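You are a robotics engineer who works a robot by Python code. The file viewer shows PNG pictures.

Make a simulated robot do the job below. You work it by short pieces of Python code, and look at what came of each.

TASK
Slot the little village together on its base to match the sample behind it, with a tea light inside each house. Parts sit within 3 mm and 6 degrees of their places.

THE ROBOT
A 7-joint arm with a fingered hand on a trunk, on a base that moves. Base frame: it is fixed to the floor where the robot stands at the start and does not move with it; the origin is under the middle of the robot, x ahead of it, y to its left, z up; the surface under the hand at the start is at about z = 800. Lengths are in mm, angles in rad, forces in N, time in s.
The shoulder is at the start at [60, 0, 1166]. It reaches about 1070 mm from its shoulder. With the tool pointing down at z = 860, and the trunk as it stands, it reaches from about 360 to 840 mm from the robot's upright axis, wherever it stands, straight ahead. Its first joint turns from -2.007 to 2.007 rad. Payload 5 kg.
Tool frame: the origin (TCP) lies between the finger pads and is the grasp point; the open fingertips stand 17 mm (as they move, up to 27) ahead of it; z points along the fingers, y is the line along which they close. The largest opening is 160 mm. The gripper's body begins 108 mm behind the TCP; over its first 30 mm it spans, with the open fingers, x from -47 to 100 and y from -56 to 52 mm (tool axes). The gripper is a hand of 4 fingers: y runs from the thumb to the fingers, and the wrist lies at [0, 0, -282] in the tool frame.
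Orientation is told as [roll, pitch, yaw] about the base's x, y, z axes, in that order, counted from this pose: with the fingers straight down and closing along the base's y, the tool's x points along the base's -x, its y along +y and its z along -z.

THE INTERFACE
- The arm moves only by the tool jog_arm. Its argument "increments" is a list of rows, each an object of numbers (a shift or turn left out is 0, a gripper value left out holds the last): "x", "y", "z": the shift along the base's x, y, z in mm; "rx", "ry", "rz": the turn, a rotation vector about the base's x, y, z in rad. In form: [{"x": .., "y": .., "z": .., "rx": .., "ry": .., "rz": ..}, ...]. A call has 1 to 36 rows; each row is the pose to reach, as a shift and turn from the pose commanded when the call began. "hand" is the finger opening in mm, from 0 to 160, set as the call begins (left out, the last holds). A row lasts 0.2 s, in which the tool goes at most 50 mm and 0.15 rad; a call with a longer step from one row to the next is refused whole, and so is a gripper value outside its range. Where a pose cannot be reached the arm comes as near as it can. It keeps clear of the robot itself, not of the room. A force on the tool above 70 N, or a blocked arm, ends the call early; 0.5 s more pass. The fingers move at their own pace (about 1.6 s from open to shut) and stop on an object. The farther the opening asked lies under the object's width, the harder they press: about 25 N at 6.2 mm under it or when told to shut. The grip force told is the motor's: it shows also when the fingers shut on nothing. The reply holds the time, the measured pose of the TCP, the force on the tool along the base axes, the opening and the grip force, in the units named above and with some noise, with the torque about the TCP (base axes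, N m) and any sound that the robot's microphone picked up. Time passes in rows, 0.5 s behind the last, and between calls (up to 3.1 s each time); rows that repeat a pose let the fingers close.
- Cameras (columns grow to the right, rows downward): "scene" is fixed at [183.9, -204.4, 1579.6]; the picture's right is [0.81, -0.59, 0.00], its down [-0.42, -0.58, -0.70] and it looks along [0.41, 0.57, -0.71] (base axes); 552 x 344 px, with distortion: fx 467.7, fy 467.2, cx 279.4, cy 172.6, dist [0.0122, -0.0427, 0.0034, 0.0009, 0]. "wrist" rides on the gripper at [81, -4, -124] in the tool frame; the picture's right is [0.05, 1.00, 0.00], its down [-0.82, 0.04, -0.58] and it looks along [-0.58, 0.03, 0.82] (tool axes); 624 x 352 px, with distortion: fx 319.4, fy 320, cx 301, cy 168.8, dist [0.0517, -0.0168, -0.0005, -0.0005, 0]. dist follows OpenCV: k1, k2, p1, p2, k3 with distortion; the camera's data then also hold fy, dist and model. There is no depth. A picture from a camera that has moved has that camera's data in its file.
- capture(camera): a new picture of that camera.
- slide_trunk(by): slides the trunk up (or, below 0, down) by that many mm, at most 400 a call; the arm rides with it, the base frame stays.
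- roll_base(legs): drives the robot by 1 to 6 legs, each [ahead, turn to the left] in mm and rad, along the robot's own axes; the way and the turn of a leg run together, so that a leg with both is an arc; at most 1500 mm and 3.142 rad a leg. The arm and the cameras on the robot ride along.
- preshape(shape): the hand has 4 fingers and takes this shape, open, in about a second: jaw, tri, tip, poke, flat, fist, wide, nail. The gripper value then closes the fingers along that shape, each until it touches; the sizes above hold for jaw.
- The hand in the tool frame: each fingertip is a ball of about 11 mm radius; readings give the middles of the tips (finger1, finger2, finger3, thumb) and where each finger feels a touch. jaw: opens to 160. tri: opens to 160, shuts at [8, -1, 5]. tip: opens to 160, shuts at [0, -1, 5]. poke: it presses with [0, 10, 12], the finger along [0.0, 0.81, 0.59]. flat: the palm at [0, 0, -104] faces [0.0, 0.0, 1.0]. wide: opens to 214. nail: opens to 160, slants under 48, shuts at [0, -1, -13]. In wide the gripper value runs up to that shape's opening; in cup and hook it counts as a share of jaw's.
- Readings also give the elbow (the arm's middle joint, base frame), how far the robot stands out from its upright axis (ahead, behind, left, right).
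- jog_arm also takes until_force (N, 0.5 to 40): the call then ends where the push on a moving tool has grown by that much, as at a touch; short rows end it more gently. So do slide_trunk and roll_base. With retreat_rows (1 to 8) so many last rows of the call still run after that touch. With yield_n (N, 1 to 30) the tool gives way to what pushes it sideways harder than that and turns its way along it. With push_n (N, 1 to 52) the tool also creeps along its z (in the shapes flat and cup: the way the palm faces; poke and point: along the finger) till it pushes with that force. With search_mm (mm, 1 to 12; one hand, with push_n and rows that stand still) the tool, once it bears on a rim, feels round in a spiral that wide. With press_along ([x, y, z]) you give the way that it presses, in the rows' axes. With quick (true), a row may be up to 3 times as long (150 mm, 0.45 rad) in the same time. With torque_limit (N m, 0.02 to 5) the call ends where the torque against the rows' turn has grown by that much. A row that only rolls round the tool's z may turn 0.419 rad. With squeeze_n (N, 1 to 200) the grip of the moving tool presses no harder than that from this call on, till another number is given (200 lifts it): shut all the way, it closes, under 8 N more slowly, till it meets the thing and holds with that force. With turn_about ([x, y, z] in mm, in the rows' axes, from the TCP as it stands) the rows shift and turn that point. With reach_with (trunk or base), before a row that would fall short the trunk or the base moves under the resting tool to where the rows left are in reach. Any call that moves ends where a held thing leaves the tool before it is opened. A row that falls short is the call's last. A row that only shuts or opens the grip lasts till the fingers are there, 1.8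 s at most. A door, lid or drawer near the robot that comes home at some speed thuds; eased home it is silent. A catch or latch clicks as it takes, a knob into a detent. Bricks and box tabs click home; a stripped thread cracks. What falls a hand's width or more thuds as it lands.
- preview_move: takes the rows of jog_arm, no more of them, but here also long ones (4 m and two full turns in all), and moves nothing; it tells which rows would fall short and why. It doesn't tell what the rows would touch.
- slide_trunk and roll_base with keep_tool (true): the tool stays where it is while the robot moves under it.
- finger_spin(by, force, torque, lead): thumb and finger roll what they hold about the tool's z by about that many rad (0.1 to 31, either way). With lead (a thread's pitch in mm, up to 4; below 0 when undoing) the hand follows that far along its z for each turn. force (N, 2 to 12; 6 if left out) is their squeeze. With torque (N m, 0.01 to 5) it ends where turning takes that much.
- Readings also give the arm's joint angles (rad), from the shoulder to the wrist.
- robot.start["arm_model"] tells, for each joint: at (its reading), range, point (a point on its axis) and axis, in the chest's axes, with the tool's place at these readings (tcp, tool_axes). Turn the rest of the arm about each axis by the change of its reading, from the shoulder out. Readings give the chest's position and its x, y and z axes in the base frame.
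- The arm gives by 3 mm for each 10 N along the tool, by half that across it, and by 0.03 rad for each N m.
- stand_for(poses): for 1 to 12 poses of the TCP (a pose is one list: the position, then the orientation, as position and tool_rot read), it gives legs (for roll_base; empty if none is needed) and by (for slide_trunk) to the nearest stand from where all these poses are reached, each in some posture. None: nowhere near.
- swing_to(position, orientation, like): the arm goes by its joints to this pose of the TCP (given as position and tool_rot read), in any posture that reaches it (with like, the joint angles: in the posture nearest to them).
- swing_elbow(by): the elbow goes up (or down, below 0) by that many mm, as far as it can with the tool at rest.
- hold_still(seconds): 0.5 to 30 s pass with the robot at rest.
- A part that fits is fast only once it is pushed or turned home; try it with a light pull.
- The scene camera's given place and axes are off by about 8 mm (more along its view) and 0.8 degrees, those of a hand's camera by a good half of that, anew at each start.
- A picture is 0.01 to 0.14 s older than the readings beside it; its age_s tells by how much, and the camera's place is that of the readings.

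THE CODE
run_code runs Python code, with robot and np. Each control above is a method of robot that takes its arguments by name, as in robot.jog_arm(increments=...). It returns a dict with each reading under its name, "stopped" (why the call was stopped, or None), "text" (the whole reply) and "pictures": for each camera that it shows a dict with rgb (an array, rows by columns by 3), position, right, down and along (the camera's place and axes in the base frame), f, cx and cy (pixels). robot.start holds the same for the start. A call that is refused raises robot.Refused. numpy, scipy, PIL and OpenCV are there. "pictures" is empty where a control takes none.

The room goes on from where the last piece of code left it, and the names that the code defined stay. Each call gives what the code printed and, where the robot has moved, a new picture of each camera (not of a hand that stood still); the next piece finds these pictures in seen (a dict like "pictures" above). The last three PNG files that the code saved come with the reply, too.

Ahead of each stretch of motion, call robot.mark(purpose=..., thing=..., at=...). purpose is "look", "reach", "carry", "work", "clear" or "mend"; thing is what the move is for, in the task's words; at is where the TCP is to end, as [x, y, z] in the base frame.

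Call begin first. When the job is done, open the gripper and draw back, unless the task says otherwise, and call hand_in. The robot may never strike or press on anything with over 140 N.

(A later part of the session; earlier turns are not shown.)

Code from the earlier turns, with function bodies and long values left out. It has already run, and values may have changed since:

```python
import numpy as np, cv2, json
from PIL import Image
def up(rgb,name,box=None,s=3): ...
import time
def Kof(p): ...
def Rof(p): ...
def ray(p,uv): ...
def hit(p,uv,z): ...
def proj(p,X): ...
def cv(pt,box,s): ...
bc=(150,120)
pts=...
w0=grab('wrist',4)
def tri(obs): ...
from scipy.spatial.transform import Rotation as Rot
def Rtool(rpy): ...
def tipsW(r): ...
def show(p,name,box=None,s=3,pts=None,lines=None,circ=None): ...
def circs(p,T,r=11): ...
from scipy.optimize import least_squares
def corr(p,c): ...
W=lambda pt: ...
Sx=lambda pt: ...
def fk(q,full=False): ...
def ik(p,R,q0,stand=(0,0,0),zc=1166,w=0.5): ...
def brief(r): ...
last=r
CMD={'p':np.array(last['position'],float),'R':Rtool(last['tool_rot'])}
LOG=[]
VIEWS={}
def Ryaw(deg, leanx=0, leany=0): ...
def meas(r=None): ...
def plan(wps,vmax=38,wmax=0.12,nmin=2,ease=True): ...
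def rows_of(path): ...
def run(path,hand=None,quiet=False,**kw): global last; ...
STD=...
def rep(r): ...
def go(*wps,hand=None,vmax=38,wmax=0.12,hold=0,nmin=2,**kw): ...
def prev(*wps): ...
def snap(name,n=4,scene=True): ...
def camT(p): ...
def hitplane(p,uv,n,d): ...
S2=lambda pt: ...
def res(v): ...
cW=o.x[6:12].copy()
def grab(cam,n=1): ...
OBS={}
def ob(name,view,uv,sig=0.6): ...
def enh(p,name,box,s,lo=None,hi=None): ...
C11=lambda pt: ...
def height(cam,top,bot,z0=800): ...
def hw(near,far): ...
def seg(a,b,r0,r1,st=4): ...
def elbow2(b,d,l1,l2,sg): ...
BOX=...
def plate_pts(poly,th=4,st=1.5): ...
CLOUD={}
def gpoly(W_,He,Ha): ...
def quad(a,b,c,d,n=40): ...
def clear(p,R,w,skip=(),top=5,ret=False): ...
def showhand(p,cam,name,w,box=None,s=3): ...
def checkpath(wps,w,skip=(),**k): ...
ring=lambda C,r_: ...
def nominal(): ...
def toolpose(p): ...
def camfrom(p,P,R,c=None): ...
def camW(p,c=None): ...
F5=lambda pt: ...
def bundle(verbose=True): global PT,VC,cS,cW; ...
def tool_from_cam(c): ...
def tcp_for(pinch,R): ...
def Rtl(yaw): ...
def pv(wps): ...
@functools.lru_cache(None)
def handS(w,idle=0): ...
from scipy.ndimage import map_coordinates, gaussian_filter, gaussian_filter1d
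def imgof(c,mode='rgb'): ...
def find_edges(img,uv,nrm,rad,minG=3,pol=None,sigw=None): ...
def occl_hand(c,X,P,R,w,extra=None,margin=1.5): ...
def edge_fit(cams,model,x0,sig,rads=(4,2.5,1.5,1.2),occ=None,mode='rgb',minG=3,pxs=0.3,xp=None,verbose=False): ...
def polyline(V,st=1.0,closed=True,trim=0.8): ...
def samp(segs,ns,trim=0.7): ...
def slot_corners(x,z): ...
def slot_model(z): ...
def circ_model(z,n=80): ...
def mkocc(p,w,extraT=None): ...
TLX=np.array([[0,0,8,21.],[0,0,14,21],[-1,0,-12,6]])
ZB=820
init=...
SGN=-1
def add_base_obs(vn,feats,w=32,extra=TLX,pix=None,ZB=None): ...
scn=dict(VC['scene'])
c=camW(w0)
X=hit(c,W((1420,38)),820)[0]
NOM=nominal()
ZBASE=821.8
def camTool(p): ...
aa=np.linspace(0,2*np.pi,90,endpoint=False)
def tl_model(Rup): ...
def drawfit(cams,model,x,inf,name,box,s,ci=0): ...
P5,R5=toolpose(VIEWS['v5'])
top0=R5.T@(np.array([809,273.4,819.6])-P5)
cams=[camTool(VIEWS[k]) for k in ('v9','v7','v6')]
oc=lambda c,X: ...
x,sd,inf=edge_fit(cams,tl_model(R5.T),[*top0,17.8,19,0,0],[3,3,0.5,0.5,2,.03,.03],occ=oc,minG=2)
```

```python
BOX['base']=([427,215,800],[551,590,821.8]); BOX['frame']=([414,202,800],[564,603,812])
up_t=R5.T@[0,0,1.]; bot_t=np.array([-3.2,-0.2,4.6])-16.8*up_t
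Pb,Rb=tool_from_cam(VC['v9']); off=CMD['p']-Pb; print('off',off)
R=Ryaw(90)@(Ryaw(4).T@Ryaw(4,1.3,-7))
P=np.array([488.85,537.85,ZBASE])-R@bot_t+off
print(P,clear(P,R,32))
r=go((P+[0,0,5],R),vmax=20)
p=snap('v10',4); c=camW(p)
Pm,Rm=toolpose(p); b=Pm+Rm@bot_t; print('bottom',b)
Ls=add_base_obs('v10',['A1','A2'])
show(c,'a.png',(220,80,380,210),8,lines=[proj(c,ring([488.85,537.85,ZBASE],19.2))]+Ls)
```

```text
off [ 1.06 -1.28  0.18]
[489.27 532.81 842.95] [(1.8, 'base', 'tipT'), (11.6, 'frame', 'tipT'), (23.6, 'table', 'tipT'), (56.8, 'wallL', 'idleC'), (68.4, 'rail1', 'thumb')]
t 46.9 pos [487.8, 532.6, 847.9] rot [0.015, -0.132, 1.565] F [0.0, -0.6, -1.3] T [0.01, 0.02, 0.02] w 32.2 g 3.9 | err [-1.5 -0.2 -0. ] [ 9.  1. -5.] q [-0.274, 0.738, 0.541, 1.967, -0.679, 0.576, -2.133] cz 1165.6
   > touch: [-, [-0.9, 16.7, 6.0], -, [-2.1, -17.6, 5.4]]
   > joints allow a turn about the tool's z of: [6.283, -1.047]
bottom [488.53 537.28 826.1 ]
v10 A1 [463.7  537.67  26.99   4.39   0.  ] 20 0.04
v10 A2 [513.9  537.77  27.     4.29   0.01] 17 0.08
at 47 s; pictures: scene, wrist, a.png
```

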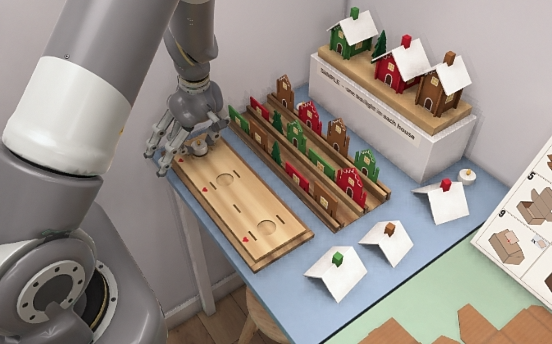

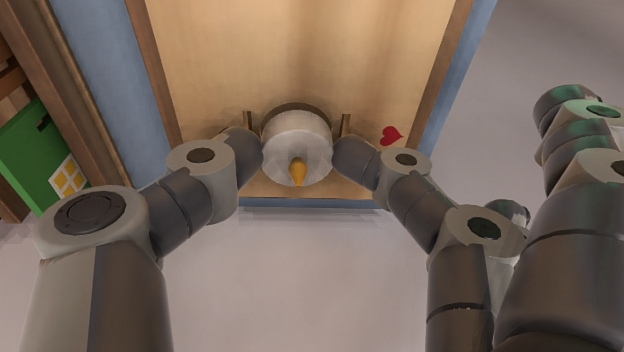

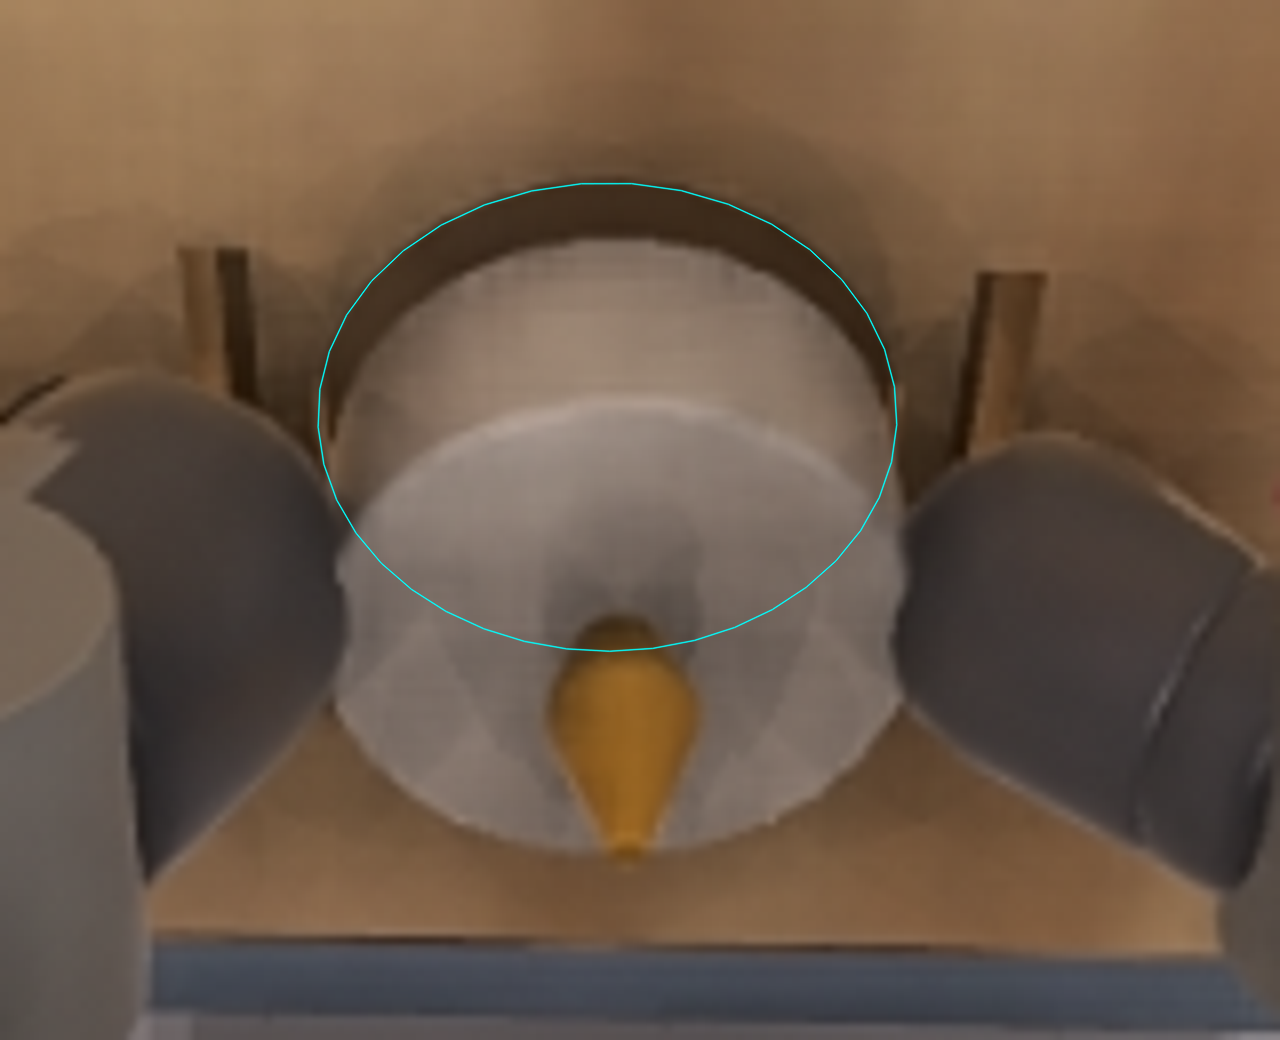

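```python
r=go((CMD['p']+[0.3,0.4,-9],None),vmax=2,until_force=2,nmin=5)
p=snap('v11',2,False); show(p,'a.png',(220,80,380,210),6)
Pm,Rm=toolpose(p); print('bottom',Pm+Rm@bot_t)
```

```text
t 48.6 pos [489.4, 533.8, 842.0] rot [0.011, -0.13, 1.565] F [-0.1, 0.4, 1.0] T [-0.01, -0.08, 0.0] w 32.0 g 4.6 | err [0. 0. 0.] [0. 0. 0.] q [-0.281, 0.749, 0.532, 1.963, -0.686, 0.565, -2.124] cz 1165.5
   > touch: [-, [-0.3, 18.8, 6.5], -, [0.3, -20.2, 8.6]]
   > joints allow a turn about the tool's z of: [6.283, -1.047]
   > stopped in row 6: the force on the tool changed by as much as was asked; the commanded pose now lies on the row's line, as far along as the tool got
bottom [490.04 538.05 820.68]
at 49 s; pictures: scene, wrist, a.png
```

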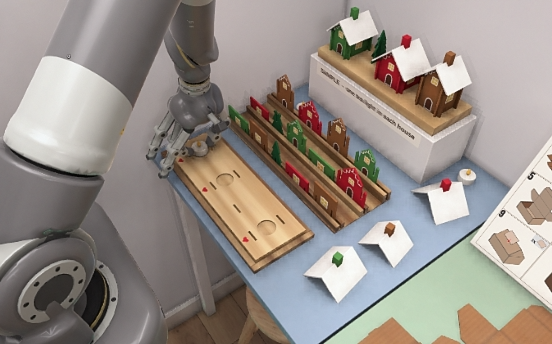

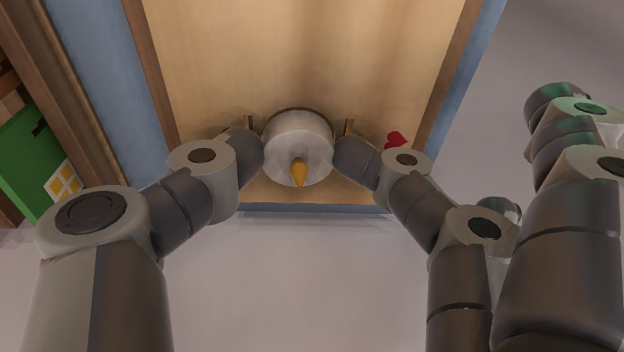

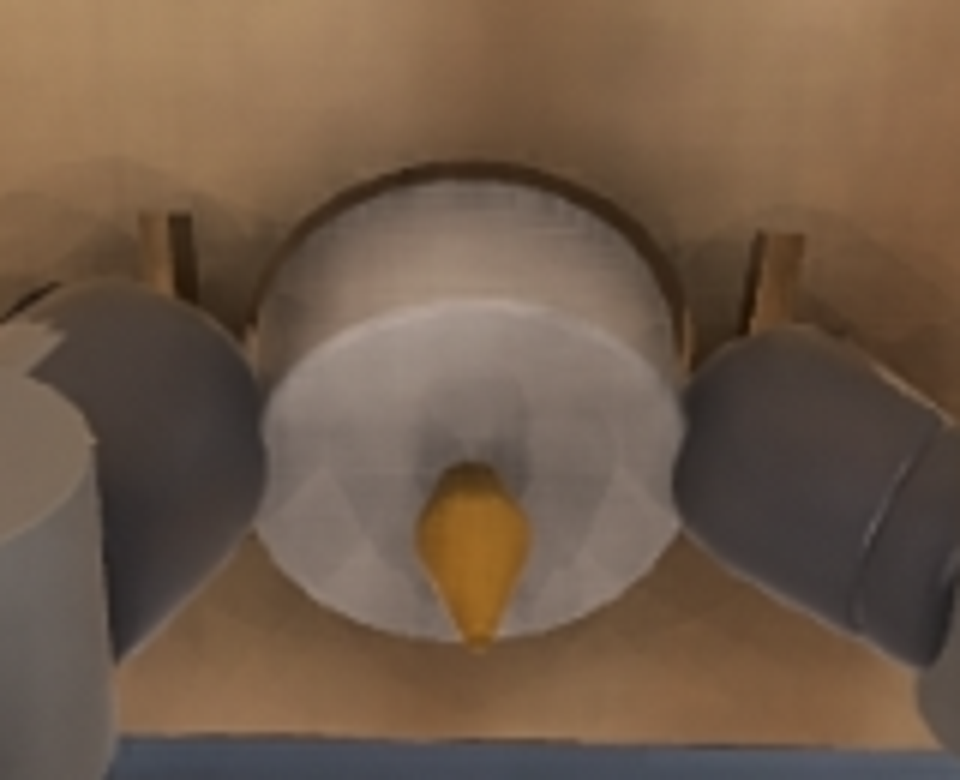

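```python
def run(path,hand=None,quiet=False,**kw):
    global last
    while path:
        sg,path=path[:36],path[36:]
        a=dict(increments=rows_of(sg),**kw)
        if hand is not None: a['hand']=hand
        r=robot.jog_arm(**a); last=r
        LOG.append({k:v for k,v in r.items() if k!='pictures'})
        if r['stopped']:
            m=meas(r)[0]; Ps=[CMD['p']]+[s[0] for s in sg]; best=None
            for i in range(len(sg)):
                d=Ps[i+1]-Ps[i]; t=np.clip((m-Ps[i])@d/max(d@d,1e-9),0,1); q=Ps[i]+t*d; e=np.linalg.norm(q-m)
                if best is None or e<best[0]: best=(e,q,sg[i][1])
            if 'lies on the row' in r['text']: CMD['p'],CMD['R']=best[1].copy(),best[2].copy()
            else: CMD['p'],CMD['R']=meas(r)
            break
        elif 'push_n' in kw or 'yield_n' in kw: CMD['p'],CMD['R']=meas(r)
        else: CMD['p'],CMD['R']=sg[-1][0].copy(),sg[-1][1].copy()
    if not quiet: rep(r)
    return r
def rep(r):
    p,R=meas(r)
    print('t',r['time_s'],'pos',r['position'],'F',r['ft_force'],'T',r['wrist_torque'],'w',r['width'],'g',r['grasp_force'],'| err',np.round(p-CMD['p'],1),np.round(1e3*Rot.from_matrix(R@CMD['R'].T).as_rotvec(),0),'q',np.round(r['joint angles'],2))
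    for l in r['text'].split('\n'):
        if not l.startswith(STD+('joints allow',)): print('   >',l)
CMD['p']=np.array([489.5,533.1,842.0]); CMD['R']=R
robot.mark(purpose='clear',thing='tea light',at=[489,520,900])
P=CMD['p'].copy()
path=[(P,R)]*2+plan([(P+[0,0,25],R),(P+[0,-15,55],R)],vmax=25)
r=run(path,hand=46); print(r['fingertips'])
p=snap('v12',4); show(p,'a.png',(200,10,400,160),7)
c=camW(VIEWS['v4'])
gp=[(218,143),(259,171),(325,133),(397,46),(444,52),(384,141),(389,173),(342,247),(623,477),(919,296),(893,222),(902,190),(869,100),(909,102),(948,194),(992,237),(1034,224),(941,57),(360,0)]
print(hitplane(c,[W(u) for u in gp],[1,0,0],744.6)[:,1:])
print('back',[hitplane(c,W((625,527)),[1,0,0],x)[0] for x in (747.6,748.6)])
```

```text
t 51.2 pos [488.3, 518.3, 897.1] F [-0.7, -0.3, 0.7] T [0.01, 0.02, -0.01] w 46.7 g 0.1 | err [-1.2  0.2  0.1] [ 7. -3. -5.] q [-0.18  0.63  0.63  2.   -0.64  0.66 -2.22]
[[29.5, 122.5, -13.6], [0.0, 33.2, 6.0], [-30.3, 124.4, -15.0], [0.1, -35.6, 4.1]]
[[220.16 867.43]
 [224.66 871.34]
 [226.98 863.49]
 [227.06 841.38]
 [231.82 841.38]
 [231.83 863.75]
 [233.76 869.41]
 [233.75 881.12]
 [255.13 902.18]
 [276.7  880.95]
 [276.64 869.22]
 [278.66 862.72]
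 [278.78 840.61]
 [283.68 839.88]
 [283.23 862.65]
 [285.56 870.36]
 [290.47 867.18]
 [291.35 822.55]
 [219.69 828.64]]
back [array([747.6 , 255.39, 903.3 ]), array([748.6 , 255.34, 902.47])]
at 51 s; pictures: scene, wrist, a.png
```

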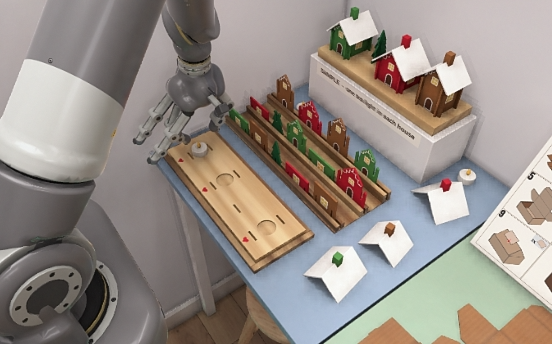

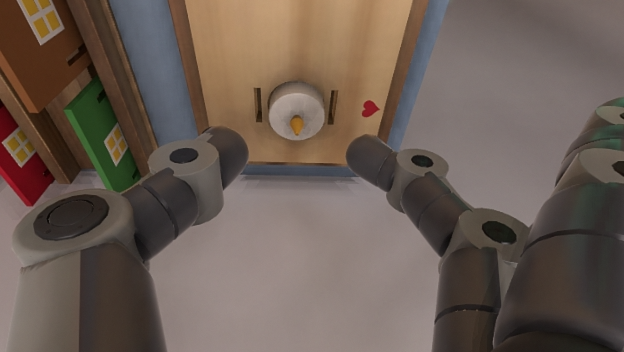

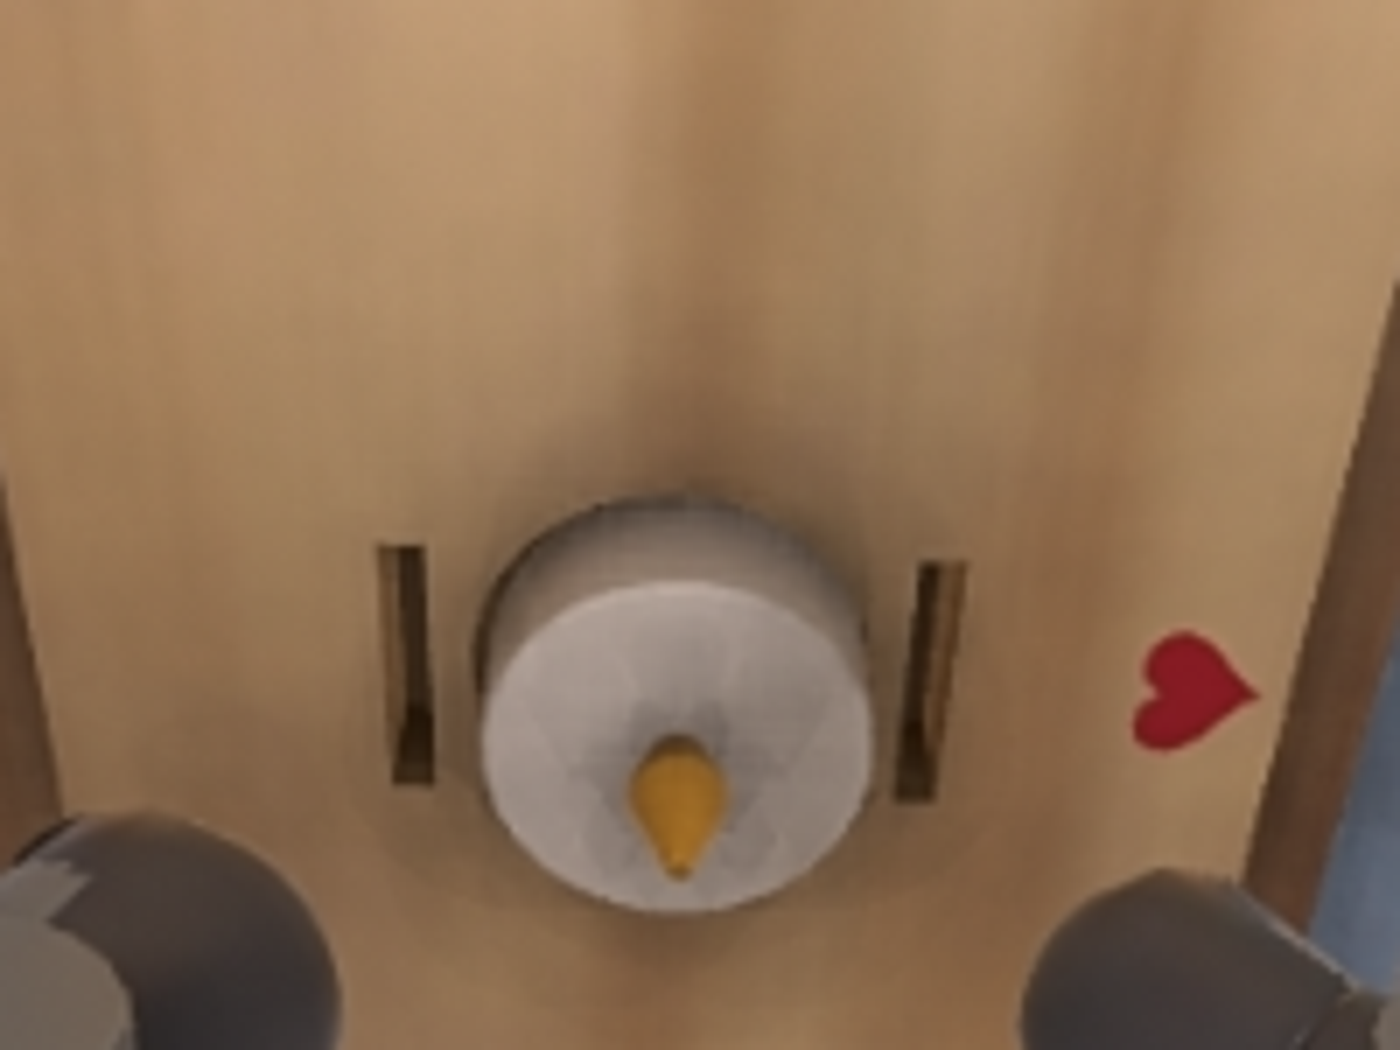

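```python
Ls=add_base_obs('v12',['A1','A2'],w=46,extra=None)
c=camW(VIEWS['v12'])
x,sd,inf=edge_fit([c],lambda x,c:(lambda m:(m[0][:90],m[1][:90],m[2][:90]))(tl_model(np.eye(3))(x,c)),[488.5,537.5,835,17.8,17,0,0],[3,3,3,0.05,0,0,0],minG=2); print('tl top',x,sd)
FAST=[False]
def edge_fit(cams,model,x0,sig,rads=(4,2.5,1.5,1.2),occ=None,mode='rgb',minG=3,pxs=0.3,xp=None,verbose=False):
    x=np.array(x0,float); xp=x.copy() if xp is None else np.array(xp,float); sig=np.array(sig,float); free=sig>0
    for rad in rads:
        E=[]; FAST[0]=False
        for ci,c in enumerate(cams):
            m=model(x,c); P,Tn,vis=m[:3]; pol=m[3] if len(m)>3 else None
            uv=proj(c,P); tt=proj(c,P+0.2*Tn)-uv; ln=np.linalg.norm(tt,axis=1); tt/=ln[:,None]+1e-9; nr=np.c_[tt[:,1],-tt[:,0]]
            H,Wd=c['rgbf'].shape[:2]
            ok=vis&(uv[:,0]>2)&(uv[:,0]<Wd-3)&(uv[:,1]>2)&(uv[:,1]<H-3)&((P-c['position'])@c['along']>20)
            oc=c.get('occ',occ)
            if oc is not None: ok&=~oc(c,P)
            idx=np.where(ok)[0]
            if len(idx)==0: continue
            d,G,good=find_edges(imgof(c,mode),uv[idx],nr[idx],rad,minG,None if pol is None else pol[idx])
            idx,d,G=idx[good],d[good],G[good]
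            w=np.sqrt(np.minimum(G/(4*minG),1)*np.minimum(ln[idx]/0.2/1.5,1))
            E.append((ci,idx,uv[idx]+d[:,None]*nr[idx],nr[idx],w))
        FAST[0]=True
        def f(z):
            y=x.copy(); y[free]=z; r=[]
            for ci,idx,q,nr,w in E: r.append(w*((proj(cams[ci],model(y,cams[ci])[0][idx])-q)*nr).sum(1)/pxs)
            r=np.concatenate(r) if r else np.zeros(0); k=max(1,rad/2.)
            r=np.sign(r)*k*np.sqrt(np.log1p((r/k)**2))/1.5
            return np.r_[r,(z-xp[free])/sig[free]]
        o=least_squares(f,x[free],x_scale=sig[free],max_nfev=15); x[free]=o.x
    sd=np.zeros(len(x)); cov=np.linalg.inv(o.jac.T@o.jac); sd[free]=np.sqrt(np.diag(cov))
    rs=np.concatenate([((proj(cams[ci],model(x,cams[ci])[0][idx])-q)*nr).sum(1) for ci,idx,q,nr,w in E]) if E else np.zeros(1)
    FAST[0]=False
    return x,sd,dict(E=E,n=len(rs),mad=float(np.median(np.abs(rs))),cov=cov)
def inside(poly,q):
    a=poly; b=np.roll(poly,-1,0); y=q[:,1:2]; x=q[:,0:1]
    cr=((a[:,1]>y)!=(b[:,1]>y))&(x<(b[:,0]-a[:,0])*(y-a[:,1])/(b[:,1]-a[:,1]+1e-12)+a[:,0])
    return cr.sum(1)%2==1
def plate_edges(poly,t,ns):
    # poly CCW in (y,z). returns local points, tangents, outward offsets
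    a=poly; b=np.roll(poly,-1,0); d=b-a; L=np.linalg.norm(d,axis=1)+1e-9; u=d/L[:,None]; n=np.c_[u[:,1],-u[:,0]]
    ei=np.repeat(np.arange(len(a)),ns); fr=np.concatenate([(np.arange(k)+0.5)/k for k in ns]); tr=np.minimum(0.5,0.2*L[ei])
    q=a[ei]+u[ei]*(tr+(L[ei]-2*tr)*fr)[:,None]; N=len(q); z=np.zeros(N)
    P=[np.c_[z+s*t/2,q] for s in(-1,1)]; Tn=[np.c_[z,u[ei]]]*2; O=[np.c_[z+s,n[ei]] for s in(-1,1)]
    nv=n+np.roll(n,1,0); nv/=np.linalg.norm(nv,axis=1,keepdims=True)+1e-9; z=np.zeros(len(a))
    for s in(-0.25,0,0.25): P.append(np.c_[z+s*t,a]); Tn.append(np.c_[z+1,z,z]); O.append(np.c_[z,nv])
    return np.vstack(P),np.vstack(Tn),np.vstack(O)
def plate_block(poly,t,o,X):
    # is the segment X->o (local frame) blocked by the plate
    d=o-X; dx=np.where(np.abs(d[:,0])<1e-9,1e-9,d[:,0]); s1=(-t/2-X[:,0])/dx; s2=(t/2-X[:,0])/dx
    lo=np.maximum(np.minimum(s1,s2),0); hi=np.minimum(np.maximum(s1,s2),1); k=np.where(hi>lo)[0]; out=np.zeros(len(X),bool)
    if len(k):
        A=X[k,1:]+d[k,1:]*lo[k,None]; B=X[k,1:]+d[k,1:]*hi[k,None]
        a=poly; b=np.roll(poly,-1,0); cr=lambda u,v:u[...,0]*v[...,1]-u[...,1]*v[...,0]
        AB=(B-A)[:,None]; ab=(b-a)[None]
        hitx=((cr(AB,a[None]-A[:,None])*cr(AB,b[None]-A[:,None])<0)&(cr(ab,A[:,None]-a[None])*cr(ab,B[:,None]-a[None])<0)).any(1)
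        out[k]=hitx|inside(poly,A)
    return out
def poseR(x,Rb): return Rot.from_rotvec(Rb@x[3:6]).as_matrix()@Rb
def plate_model(shape,d0,Rb=np.eye(3),step=1.3,deco=None):
    poly0=shape(np.array(d0)); ns=np.maximum(1,(np.linalg.norm(np.roll(poly0,-1,0)-poly0,axis=1)/step).astype(int))
    def m(x,c):
        d=x[6:]; poly=shape(d); t=d[0]; R=poseR(x,Rb); P,Tn,O=plate_edges(poly,t,ns); vis=None
        pos=x[:3]
        if 'T' in c: R=c['T'][1]@R; pos=c['T'][0]+c['T'][1]@pos
        if not FAST[0]:
            o=R.T@(np.array(c['position'])-pos); vis=~plate_block(poly,t,o,P+0.04*O)
        return P@R.T+pos,Tn@R.T,vis
    return m
def mirror(half): 
    half=np.array(half,float); m=half[::-1]*[-1,1]
    return np.vstack([half,m[1:] if abs(half[-1,0])<1e-9 else m])
def gable(d):
    t,W2,ys,sw,zb,zs,zc,ze1,ze2,fl,zn,zr,tw,tl,tc,th=d   # z measured down from the apex
    return mirror([(tw-tc,-zb-tl),(tw,-zb-tl+th),(tw,-zb),(W2,-zb),(W2,-ze1),(ys+sw/2+fl,-ze2),(ys+sw/2,-zc),(ys+sw/2,-zs),(ys-sw/2,-zs),(ys-sw/2,-zc),(ys-sw/2-fl,-zn),(ys-sw/2-fl,-zr),(0,0)])
GN='t W2 ys sw zb zs zc ze1 ze2 fl zn zr tw tl tc th'.split()
DIM={'gGr':np.array([4,35.5,25.8,4.6,88,61,39,35,31,2.1,33,21.3,13,10,2,4.])}
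def rackocc(top=826):
    return lambda c,X: X[:,2]<top+ 8
def withocc(c,*fs):
    c=dict(c); c['occ']=lambda c,X: np.any([f(c,X) for f in fs],0); return c
cams=[withocc(camW(VIEWS[k]),mkocc(VIEWS[k],50),rackocc()) for k in ('v4',)]
sg=np.r_[0.01,2,3,.03,.03,.03, .5,1,1,.5,0,2,2,2,2,.5,2,2,0,0,0,0]
md=plate_model(gable,DIM['gGr'])
x,sd,inf=edge_fit(cams,md,np.r_[746.6,255.2,902.2,0,0,0,DIM['gGr']],sg*np.r_[1,1,1,1,0.001,1,np.ones(16)],minG=1.5,mode='log',rads=(3,2,1.5,1.2))
print(x[:6],dict(zip(GN,np.round(x[6:],2).tolist())),inf['n'],inf['mad']); drawfit(cams,md,x,inf,'a.png',(70,0,430,220),4.2)
```

```text
v12 A1 [463.71 537.12  27.08   4.39   0.  ] 52 0.1
v12 A2 [513.99 537.12  26.35   4.44  -0.  ] 51 0.08
tl top [488.07 535.89 836.6   17.81  17.     0.     0.  ] [0.05 0.39 0.59 0.05 0.   0.   0.  ]
[746.6  255.13 902.28   0.    -0.     0.  ] {'t': 4.58, 'W2': 35.01, 'ys': 25.93, 'sw': 5.13, 'zb': 88.0, 'zs': 61.68, 'zc': 39.52, 'ze1': 34.85, 'ze2': 30.58, 'fl': 2.04, 'zn': 31.6, 'zr': 21.3, 'tw': 13.0, 'tl': 10.0, 'tc': 2.0, 'th': 4.0} 327 0.1325394953589826
at 51 s; pictures: a.png
```

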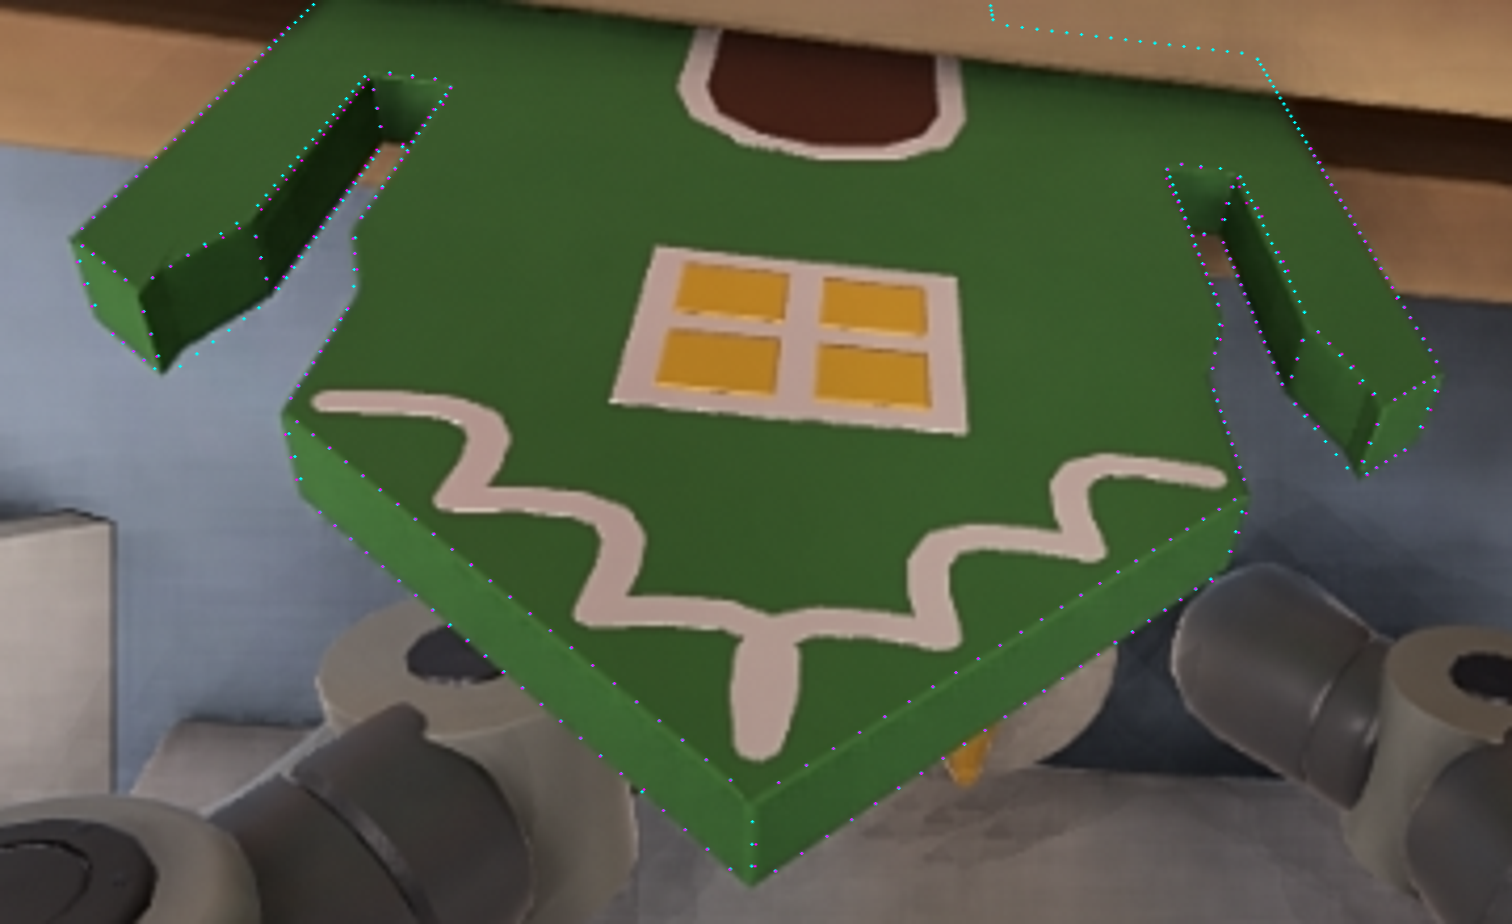

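```python
def gable(d):
    t,W2,ys,sw,zb,zs,zc,ze1,ze2,fl,zn,zr,tw,tl,tc,th=d
    return mirror([(tw-tc,-zb-tl),(tw,-zb-tl+th),(tw,-zb),(W2,-zb),(W2,-ze1),(ys+sw/2+fl,-ze2),(ys+sw/2+fl,-max(zn,ze2+0.2)),(ys+sw/2,-zc),(ys+sw/2,-zs),(ys-sw/2,-zs),(ys-sw/2,-zc),(ys-sw/2-fl,-zn),(ys-sw/2-fl,-zr),(0,0)])
def mfit(cams,model,x0,sig,ps=0.45,rs=0.0012,**k):
    n=len(x0)
    for i,c in enumerate(cams): c['k']=i
    def m(x,c):
        o=model(x[:n],c); d=x[n+6*c['k']:n+6*c['k']+6]; q=np.array(c['position'])
        P=o[0]+d[:3]+np.cross(d[3:],o[0]-q); return (P,)+tuple(o[1:])
    if 'xp' in k and k['xp'] is not None: k['xp']=np.r_[k['xp'],np.zeros(6*len(cams))]
    x,sd,inf=edge_fit(cams,m,np.r_[x0,np.zeros(6*len(cams))],np.r_[sig,np.tile([ps]*3+[rs]*3,len(cams))],**k)
    inf['m']=m; inf['x']=x; inf['cams']=cams; return x[:n],sd[:n],inf
def boxof(c,P,pad=12):
    uv=proj(c,P); H,Wd=c['rgb'].shape[:2]; lo=np.clip(uv.min(0)-pad,0,[Wd-30,H-30]); hi=np.clip(uv.max(0)+pad,lo+30,[Wd,H]); return tuple(int(v) for v in (*lo,*hi))
def sheet(inf,name,Hh=520,gam=0.75,maxw=1560):
    ims=[]
    for i,c in enumerate(inf['cams']):
        c2=dict(c); c2['rgb']=(255*(np.clip(c['rgbf'],0,255)/255)**gam).astype(np.uint8); cs=list(inf['cams']); cs[i]=c2
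        b=boxof(c,inf['m'](inf['x'],c)[0]); s=min(Hh/(b[3]-b[1]),maxw/(b[2]-b[0]),12)
        ims.append(drawfit(cs,inf['m'],inf['x'],inf,None,b,s,i))
    rows=[[]];w=0
    for im in ims:
        if w+im.shape[1]>maxw and rows[-1]: rows.append([]);w=0
        rows[-1].append(im);w+=im.shape[1]
    Wd=max(sum(i.shape[1] for i in r) for r in rows); out=[]
    for r in rows:
        hh=max(i.shape[0] for i in r); a=np.hstack([np.pad(i,((0,hh-i.shape[0]),(0,0),(0,0))) for i in r]); out.append(np.pad(a,((0,0),(0,Wd-a.shape[1]),(0,0))))
    Image.fromarray(np.vstack(out)).save(name)
def wcams(names,*occs):
    return [withocc(camW(VIEWS[k]),mkocc(VIEWS[k],VIEWS[k]['rd']['width']),*occs) for k in names]
def pd(N,x,sd): print(np.round(x[:3],2),np.round(1e3*x[3:6]),np.round(sd[:3],2),' '.join(f'{n}={a:.2f}({s:.2f})' for n,a,s in zip(N,x[6:],sd[6:]) if s>0))
PART={}
d0=np.array([4,35,25.9,4.9,88,61.5,39.5,34.8,30.6,2.1,32.5,21.3,13,10,2,4.])
sgd=np.array([.5,1,1,.5,0,2,2,2,2,.5,2,2,0,0,0,0])
t0=time.time()
x,sd,inf=mfit(wcams(['v4','v3','v2','v1'],rackocc()),plate_model(gable,d0),np.r_[746.6,255.2,902.2,0,0,0,d0],np.r_[2,2,3,.01,.04,.02,sgd],minG=1.5,mode='log',rads=(3,2,1.5,1.2))
pd(GN,x,sd); print(inf['n'],inf['mad'],time.time()-t0); DIM['gGr']=x[6:].copy(); PART['gGrB']=x[:6].copy()
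d0=DIM['gGr']+[0,-2,-2.3,0,16,4,-3,-3,-3,0,-3,-2.3,0,0,0,0]
x,sd,inf=mfit(wcams(['v3','v2','v1','v6'],rackocc()),plate_model(gable,d0),np.r_[746.6,352,918.5,0,0,0,d0],np.r_[2,2,3,.01,.04,.02,sgd*[.2,2,2,.3,1,3,2,2,2,.3,2,2,1,1,1,1]],minG=1.5,mode='log',rads=(5,4,3,2,1.5,1.2))
pd(GN,x,sd); print(inf['n'],inf['mad']); sheet(inf,'a.png',420); DIM['gBr']=x[6:].copy(); PART['gBrM']=x[:6].copy()
```

```text
[745.4  255.66 903.25] [-1. -2.  3.] [0.3  0.25 0.4 ] t=4.17(0.03) W2=33.96(0.11) ys=25.01(0.08) sw=4.69(0.03) zs=59.47(0.25) zc=37.81(0.16) ze1=33.81(0.15) ze2=29.59(0.14) fl=1.99(0.03) zn=31.96(0.15) zr=20.72(0.10)
1166 0.18432956963567904 19.086682081222534
[745.57 350.1  918.69] [  5.  -7. -13.] [0.38 0.49 0.72] t=4.03(0.04) W2=33.16(0.16) ys=23.72(0.11) sw=4.68(0.07) zs=60.32(0.72) zc=35.59(0.40) ze1=31.08(0.38) ze2=26.85(0.35) fl=2.05(0.06) zn=29.44(0.36) zr=18.14(0.29)
921 0.26191170501073324
at 51 s; pictures: a.png
```

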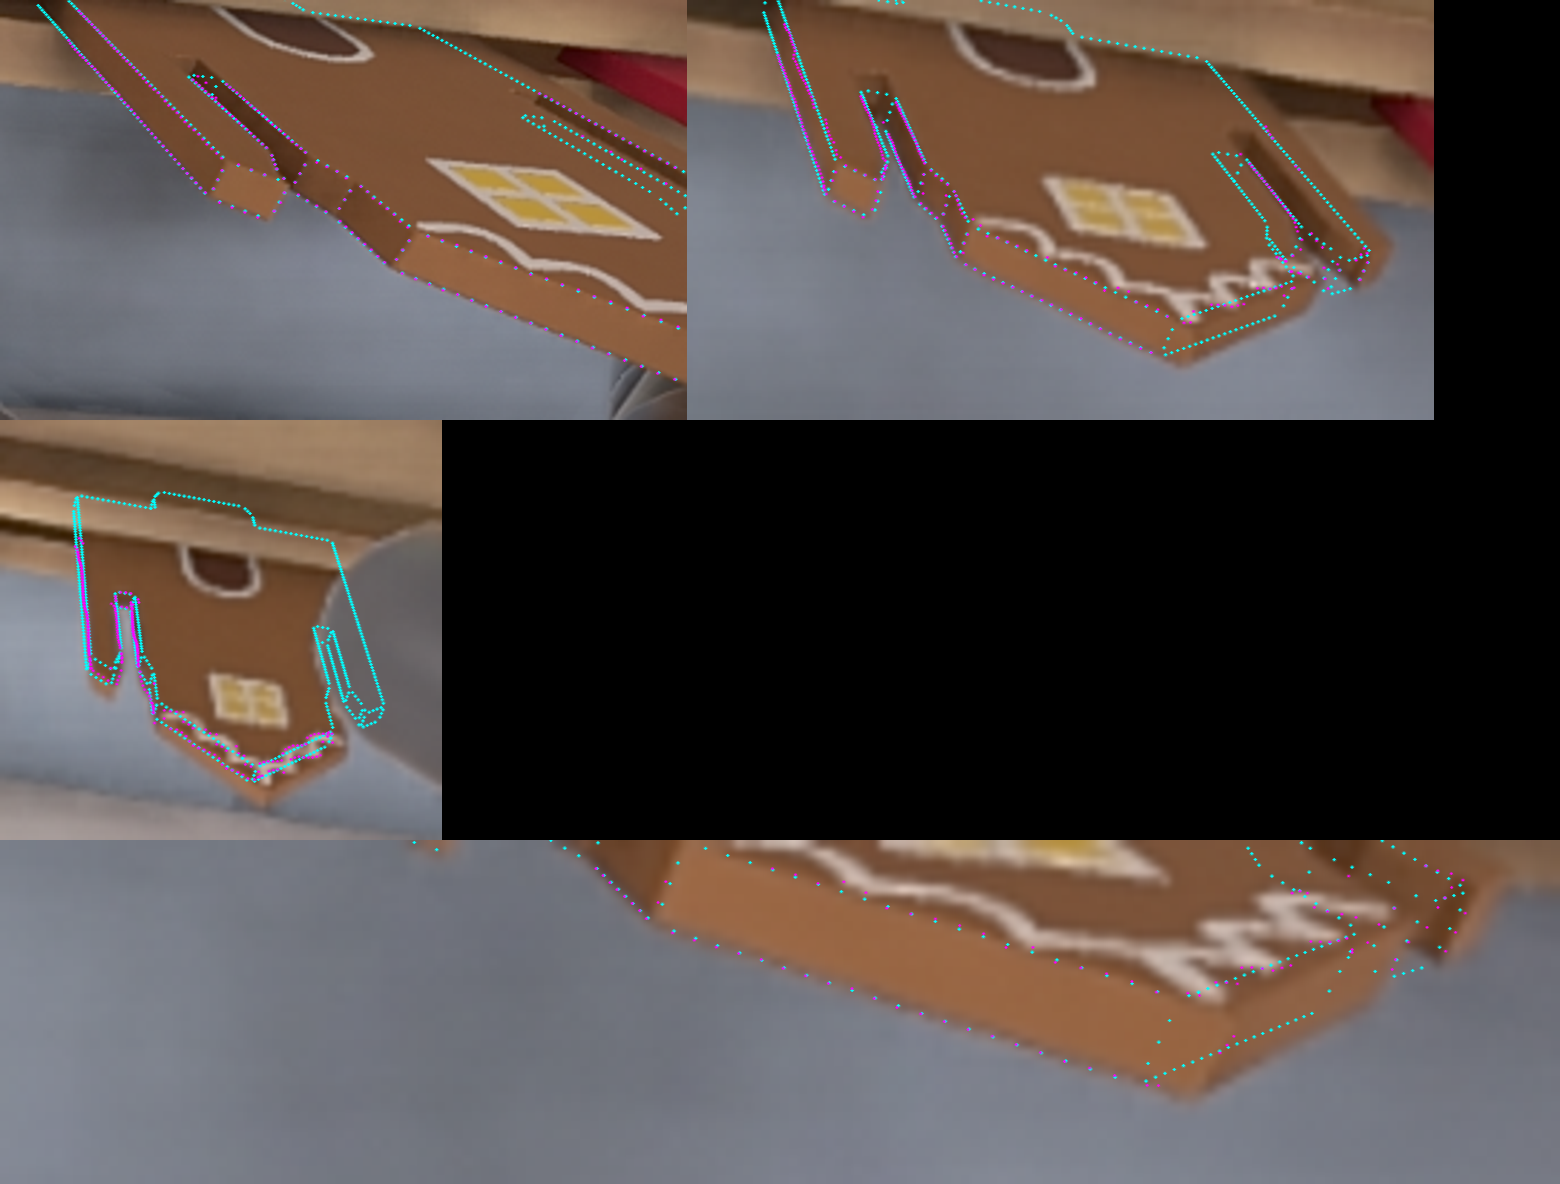

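```python
def mfit(cams,model,x0,sig,ps=0.45,rs=0.0012,**k):
    n=len(x0); cache={}
    for i,c in enumerate(cams): c['k']=i
    def m(x,c):
        if FAST[0]:
            key=(x[:n].tobytes(),c['k'] if 'T' in c else -1)
            if key not in cache:
                if len(cache)>400: cache.clear()
                cache[key]=model(x[:n],c)
            o=cache[key]
        else: o=model(x[:n],c)
        d=x[n+6*c['k']:n+6*c['k']+6]; q=np.array(c['position'])
        P=o[0]+d[:3]+(o[0]-q)@np.array([[0,d[5],-d[4]],[-d[5],0,d[3]],[d[4],-d[3],0]]); return (P,)+tuple(o[1:])
    if 'xp' in k and k['xp'] is not None: k['xp']=np.r_[k['xp'],np.zeros(6*len(cams))]
    pss=[c.get('ps',ps) for c in cams]; rss=[c.get('rs',rs) for c in cams]
    x,sd,inf=edge_fit(cams,m,np.r_[x0,np.zeros(6*len(cams))],np.r_[sig,np.ravel([[a]*3+[b]*3 for a,b in zip(pss,rss)])],**k)
    inf['m']=m; inf['x']=x; inf['cams']=cams; return x[:n],sd[:n],inf
t0=time.time()
DIM['gGr'][:4]=[4,34,25,4.7]; DIM['gGr'][9]=2
d0=DIM['gGr']+[0,0,0,0,17,8,0,0,0,0,0,0,0,0,0,0]
x,sd,inf=mfit(wcams(['v3','v2','v1','v6'],rackocc()),plate_model(gable,d0),np.r_[745.6,352.6,920,0,0,0,d0],np.r_[2,2,3,.01,.02,.01,sgd*[0,1,1,0,1,3,.3,.3,.3,0,.3,.3,1,1,1,1]],minG=1.5,mode='log',rads=(3,2,1.5,1.2))
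pd(GN,x,sd); print(inf['n'],inf['mad'],time.time()-t0); sheet(inf,'a.png',300); DIM['gBr']=x[6:].copy(); PART['gBrM']=x[:6].copy()
d0=DIM['gGr']+[0,10,10,0,3,6,10,10,10,0,10,10,0,0,0,0]
x,sd,inf=mfit(wcams(['v1','v2'],rackocc()),plate_model(gable,d0),np.r_[745.6,453.5,905,0,0,0,d0],np.r_[1,2,3,.01,.02,.01,sgd*[0,1,1,0,1,3,1,1,1,0,1,1,1,1,1,1]],minG=1.5,mode='log',rads=(3,2,1.5,1.2))
pd(GN,x,sd); PART['gRdB']=x[:6].copy()
x,sd,inf2=mfit(wcams(['v1'],rackocc()),plate_model(gable,d0),np.r_[679.5,231,905,0,0,0,d0],np.r_[1,2,1,.01,.02,.01,sgd*[0,1,1,0,1,3,1,1,1,0,1,1,1,1,1,1]],minG=1.5,mode='log',rads=(3,2,1.5,1.2))
pd(GN,x,sd); DIM['gRd']=x[6:].copy(); PART['gRdM']=x[:6].copy(); sheet(inf,'b.png',350); sheet(inf2,'c.png',500)
```

```text
[745.46 351.78 921.47] [-4.  0.  5.] [0.33 0.39 0.54] W2=34.41(0.12) ys=25.28(0.09) zs=69.17(0.42) zc=37.98(0.24) ze1=34.05(0.22) ze2=29.47(0.21) zn=31.85(0.21) zr=20.75(0.17)
1093 0.215183438538849 4.853875637054443
[746.06 455.39 903.33] [-4. -2.  2.] [0.6  1.2  1.35] W2=42.98(0.34) ys=33.84(0.26) zs=66.71(0.90) zc=47.04(0.62) ze1=43.23(0.60) ze2=38.39(0.52) zn=40.92(0.56) zr=29.65(0.43)
[680.67 231.59 905.1 ] [ -3. -14.   1.] [0.64 0.61 0.91] W2=42.18(0.23) ys=33.42(0.16) zs=66.72(1.57) zc=48.99(1.40) ze1=43.61(1.26) ze2=38.78(1.19) zn=40.76(1.42) zr=30.13(0.76)
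at 51 s; pictures: a.png, b.png, c.png
```

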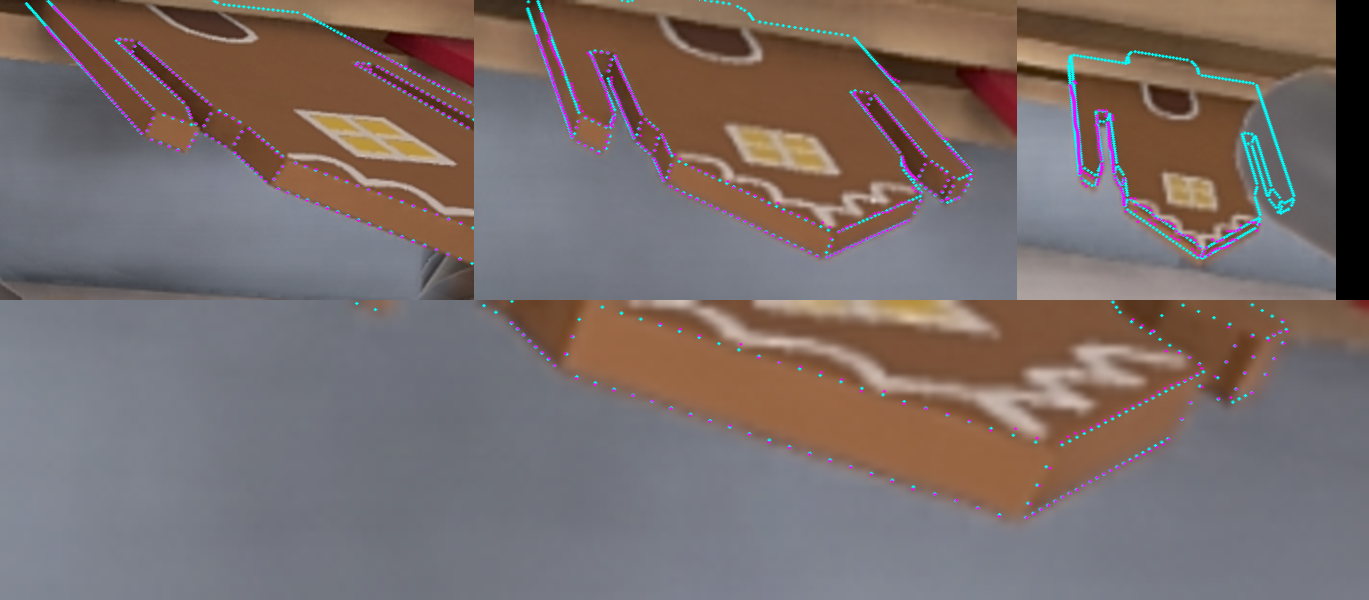

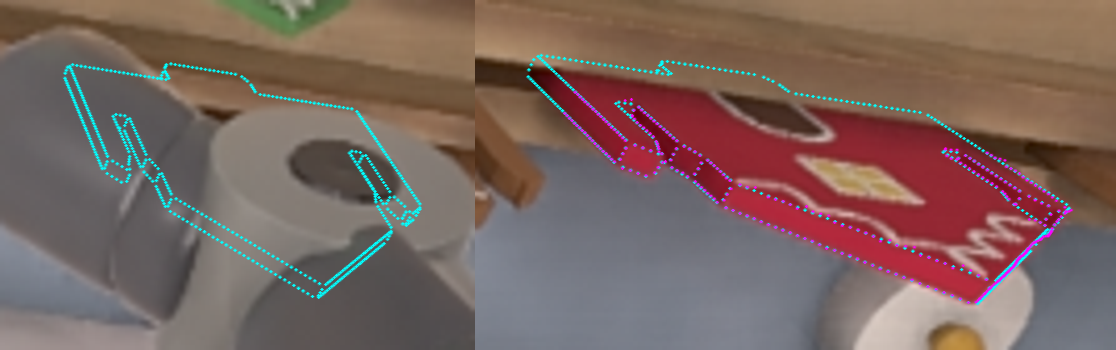

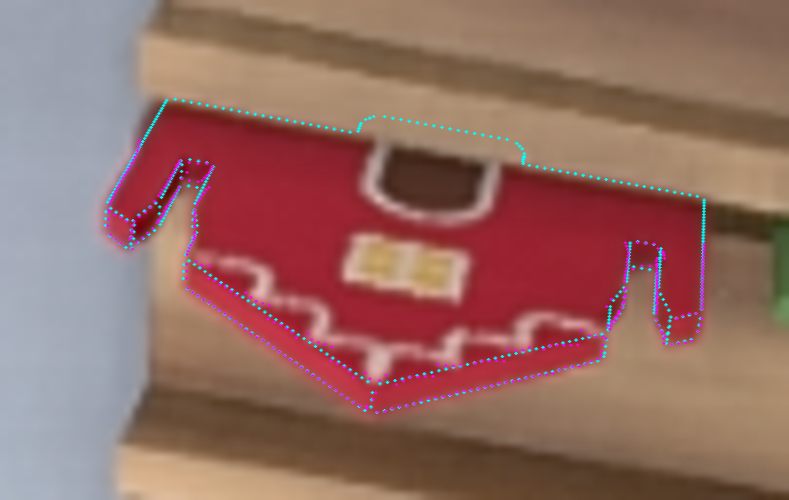

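```python
def Rt(yaw,roll=0,pitch=0): return Rot.from_euler('z',np.radians(yaw)).as_matrix()@Ryaw(0,roll,-pitch)
def cloud_of(shape,d,pose,Rb=np.eye(3)):
    return plate_pts(shape(d),d[0])@poseR(pose,Rb).T+pose[:3]
PART['gBrF']=np.array([745.5,550,921.5,0,0,0]); PART['gGrM']=np.array([680,421,903,0,0,0.]); 
for k in ('gBrM','gBrF','gRdB','gRdM','gGrB','gGrM'): CLOUD[k]=cloud_of(gable,DIM[k[:3]],PART[k])
CLOUD['tlA']=np.vstack([ring([488.5,537,836.6],r_) for r_ in (18,12,6)]+[seg([488.5,537,836],[488.5,537,852],0,0,2)[:,:3]])
ROLL=4.5
R=Rt(90,ROLL); PIN=np.array([745.5,351.8,921.5-18])
robot.mark(purpose='reach',thing='brown gable wall',at=tcp_for(PIN,R).tolist())
wps=[((560,450,965),R),((700,365,970),R),(tcp_for(PIN+[0,0,42],R),R)]
checkpath(wps,22); print(clear(tcp_for(PIN,R),R,22))
r=go(*wps,hand=22); print(r['fingertips'])
p=snap('g1h',6); show(p,'a.png',None,2.5)
```

```text
clear: [('gBrM', (18.1, 'tipT', [739.0, 353.0, 954.0])), ('tlA', (39.9, 'tipF', [491.0, 516.0, 900.0])), ('smpbase', (41.9, 'thumb', [746.0, 352.0, 950.0])), ('smp', (45.7, 'thumb', [746.0, 352.0, 950.0])), ('gGrM', (52.7, 'tipT', [632.0, 399.0, 969.0]))]
[(8.7, 'gBrM', 'tipF'), (24.7, 'smpbase', 'thumb'), (26.7, 'ped', 'thumb'), (42.0, 'tree2', 'idleC'), (44.6, 'gGrM', 'idleC')]
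t 53.8 pos [745.1, 351.7, 948.7] F [0.2, 0.5, -0.3] T [-0.01, 0.03, 0.01] w 22.0 g 0.1 | err [-0.8 -0.1 -1.8] [ 1.  4. -6.] q [ 0.03  0.9   0.53  1.26 -0.81  1.38 -3.  ]
[[30.1, 121.8, -12.1], [0.2, 20.6, 5.8], [-30.3, 124.4, -15.0], [-0.3, -22.3, 3.9]]
at 54 s; pictures: scene, wrist, a.png
```

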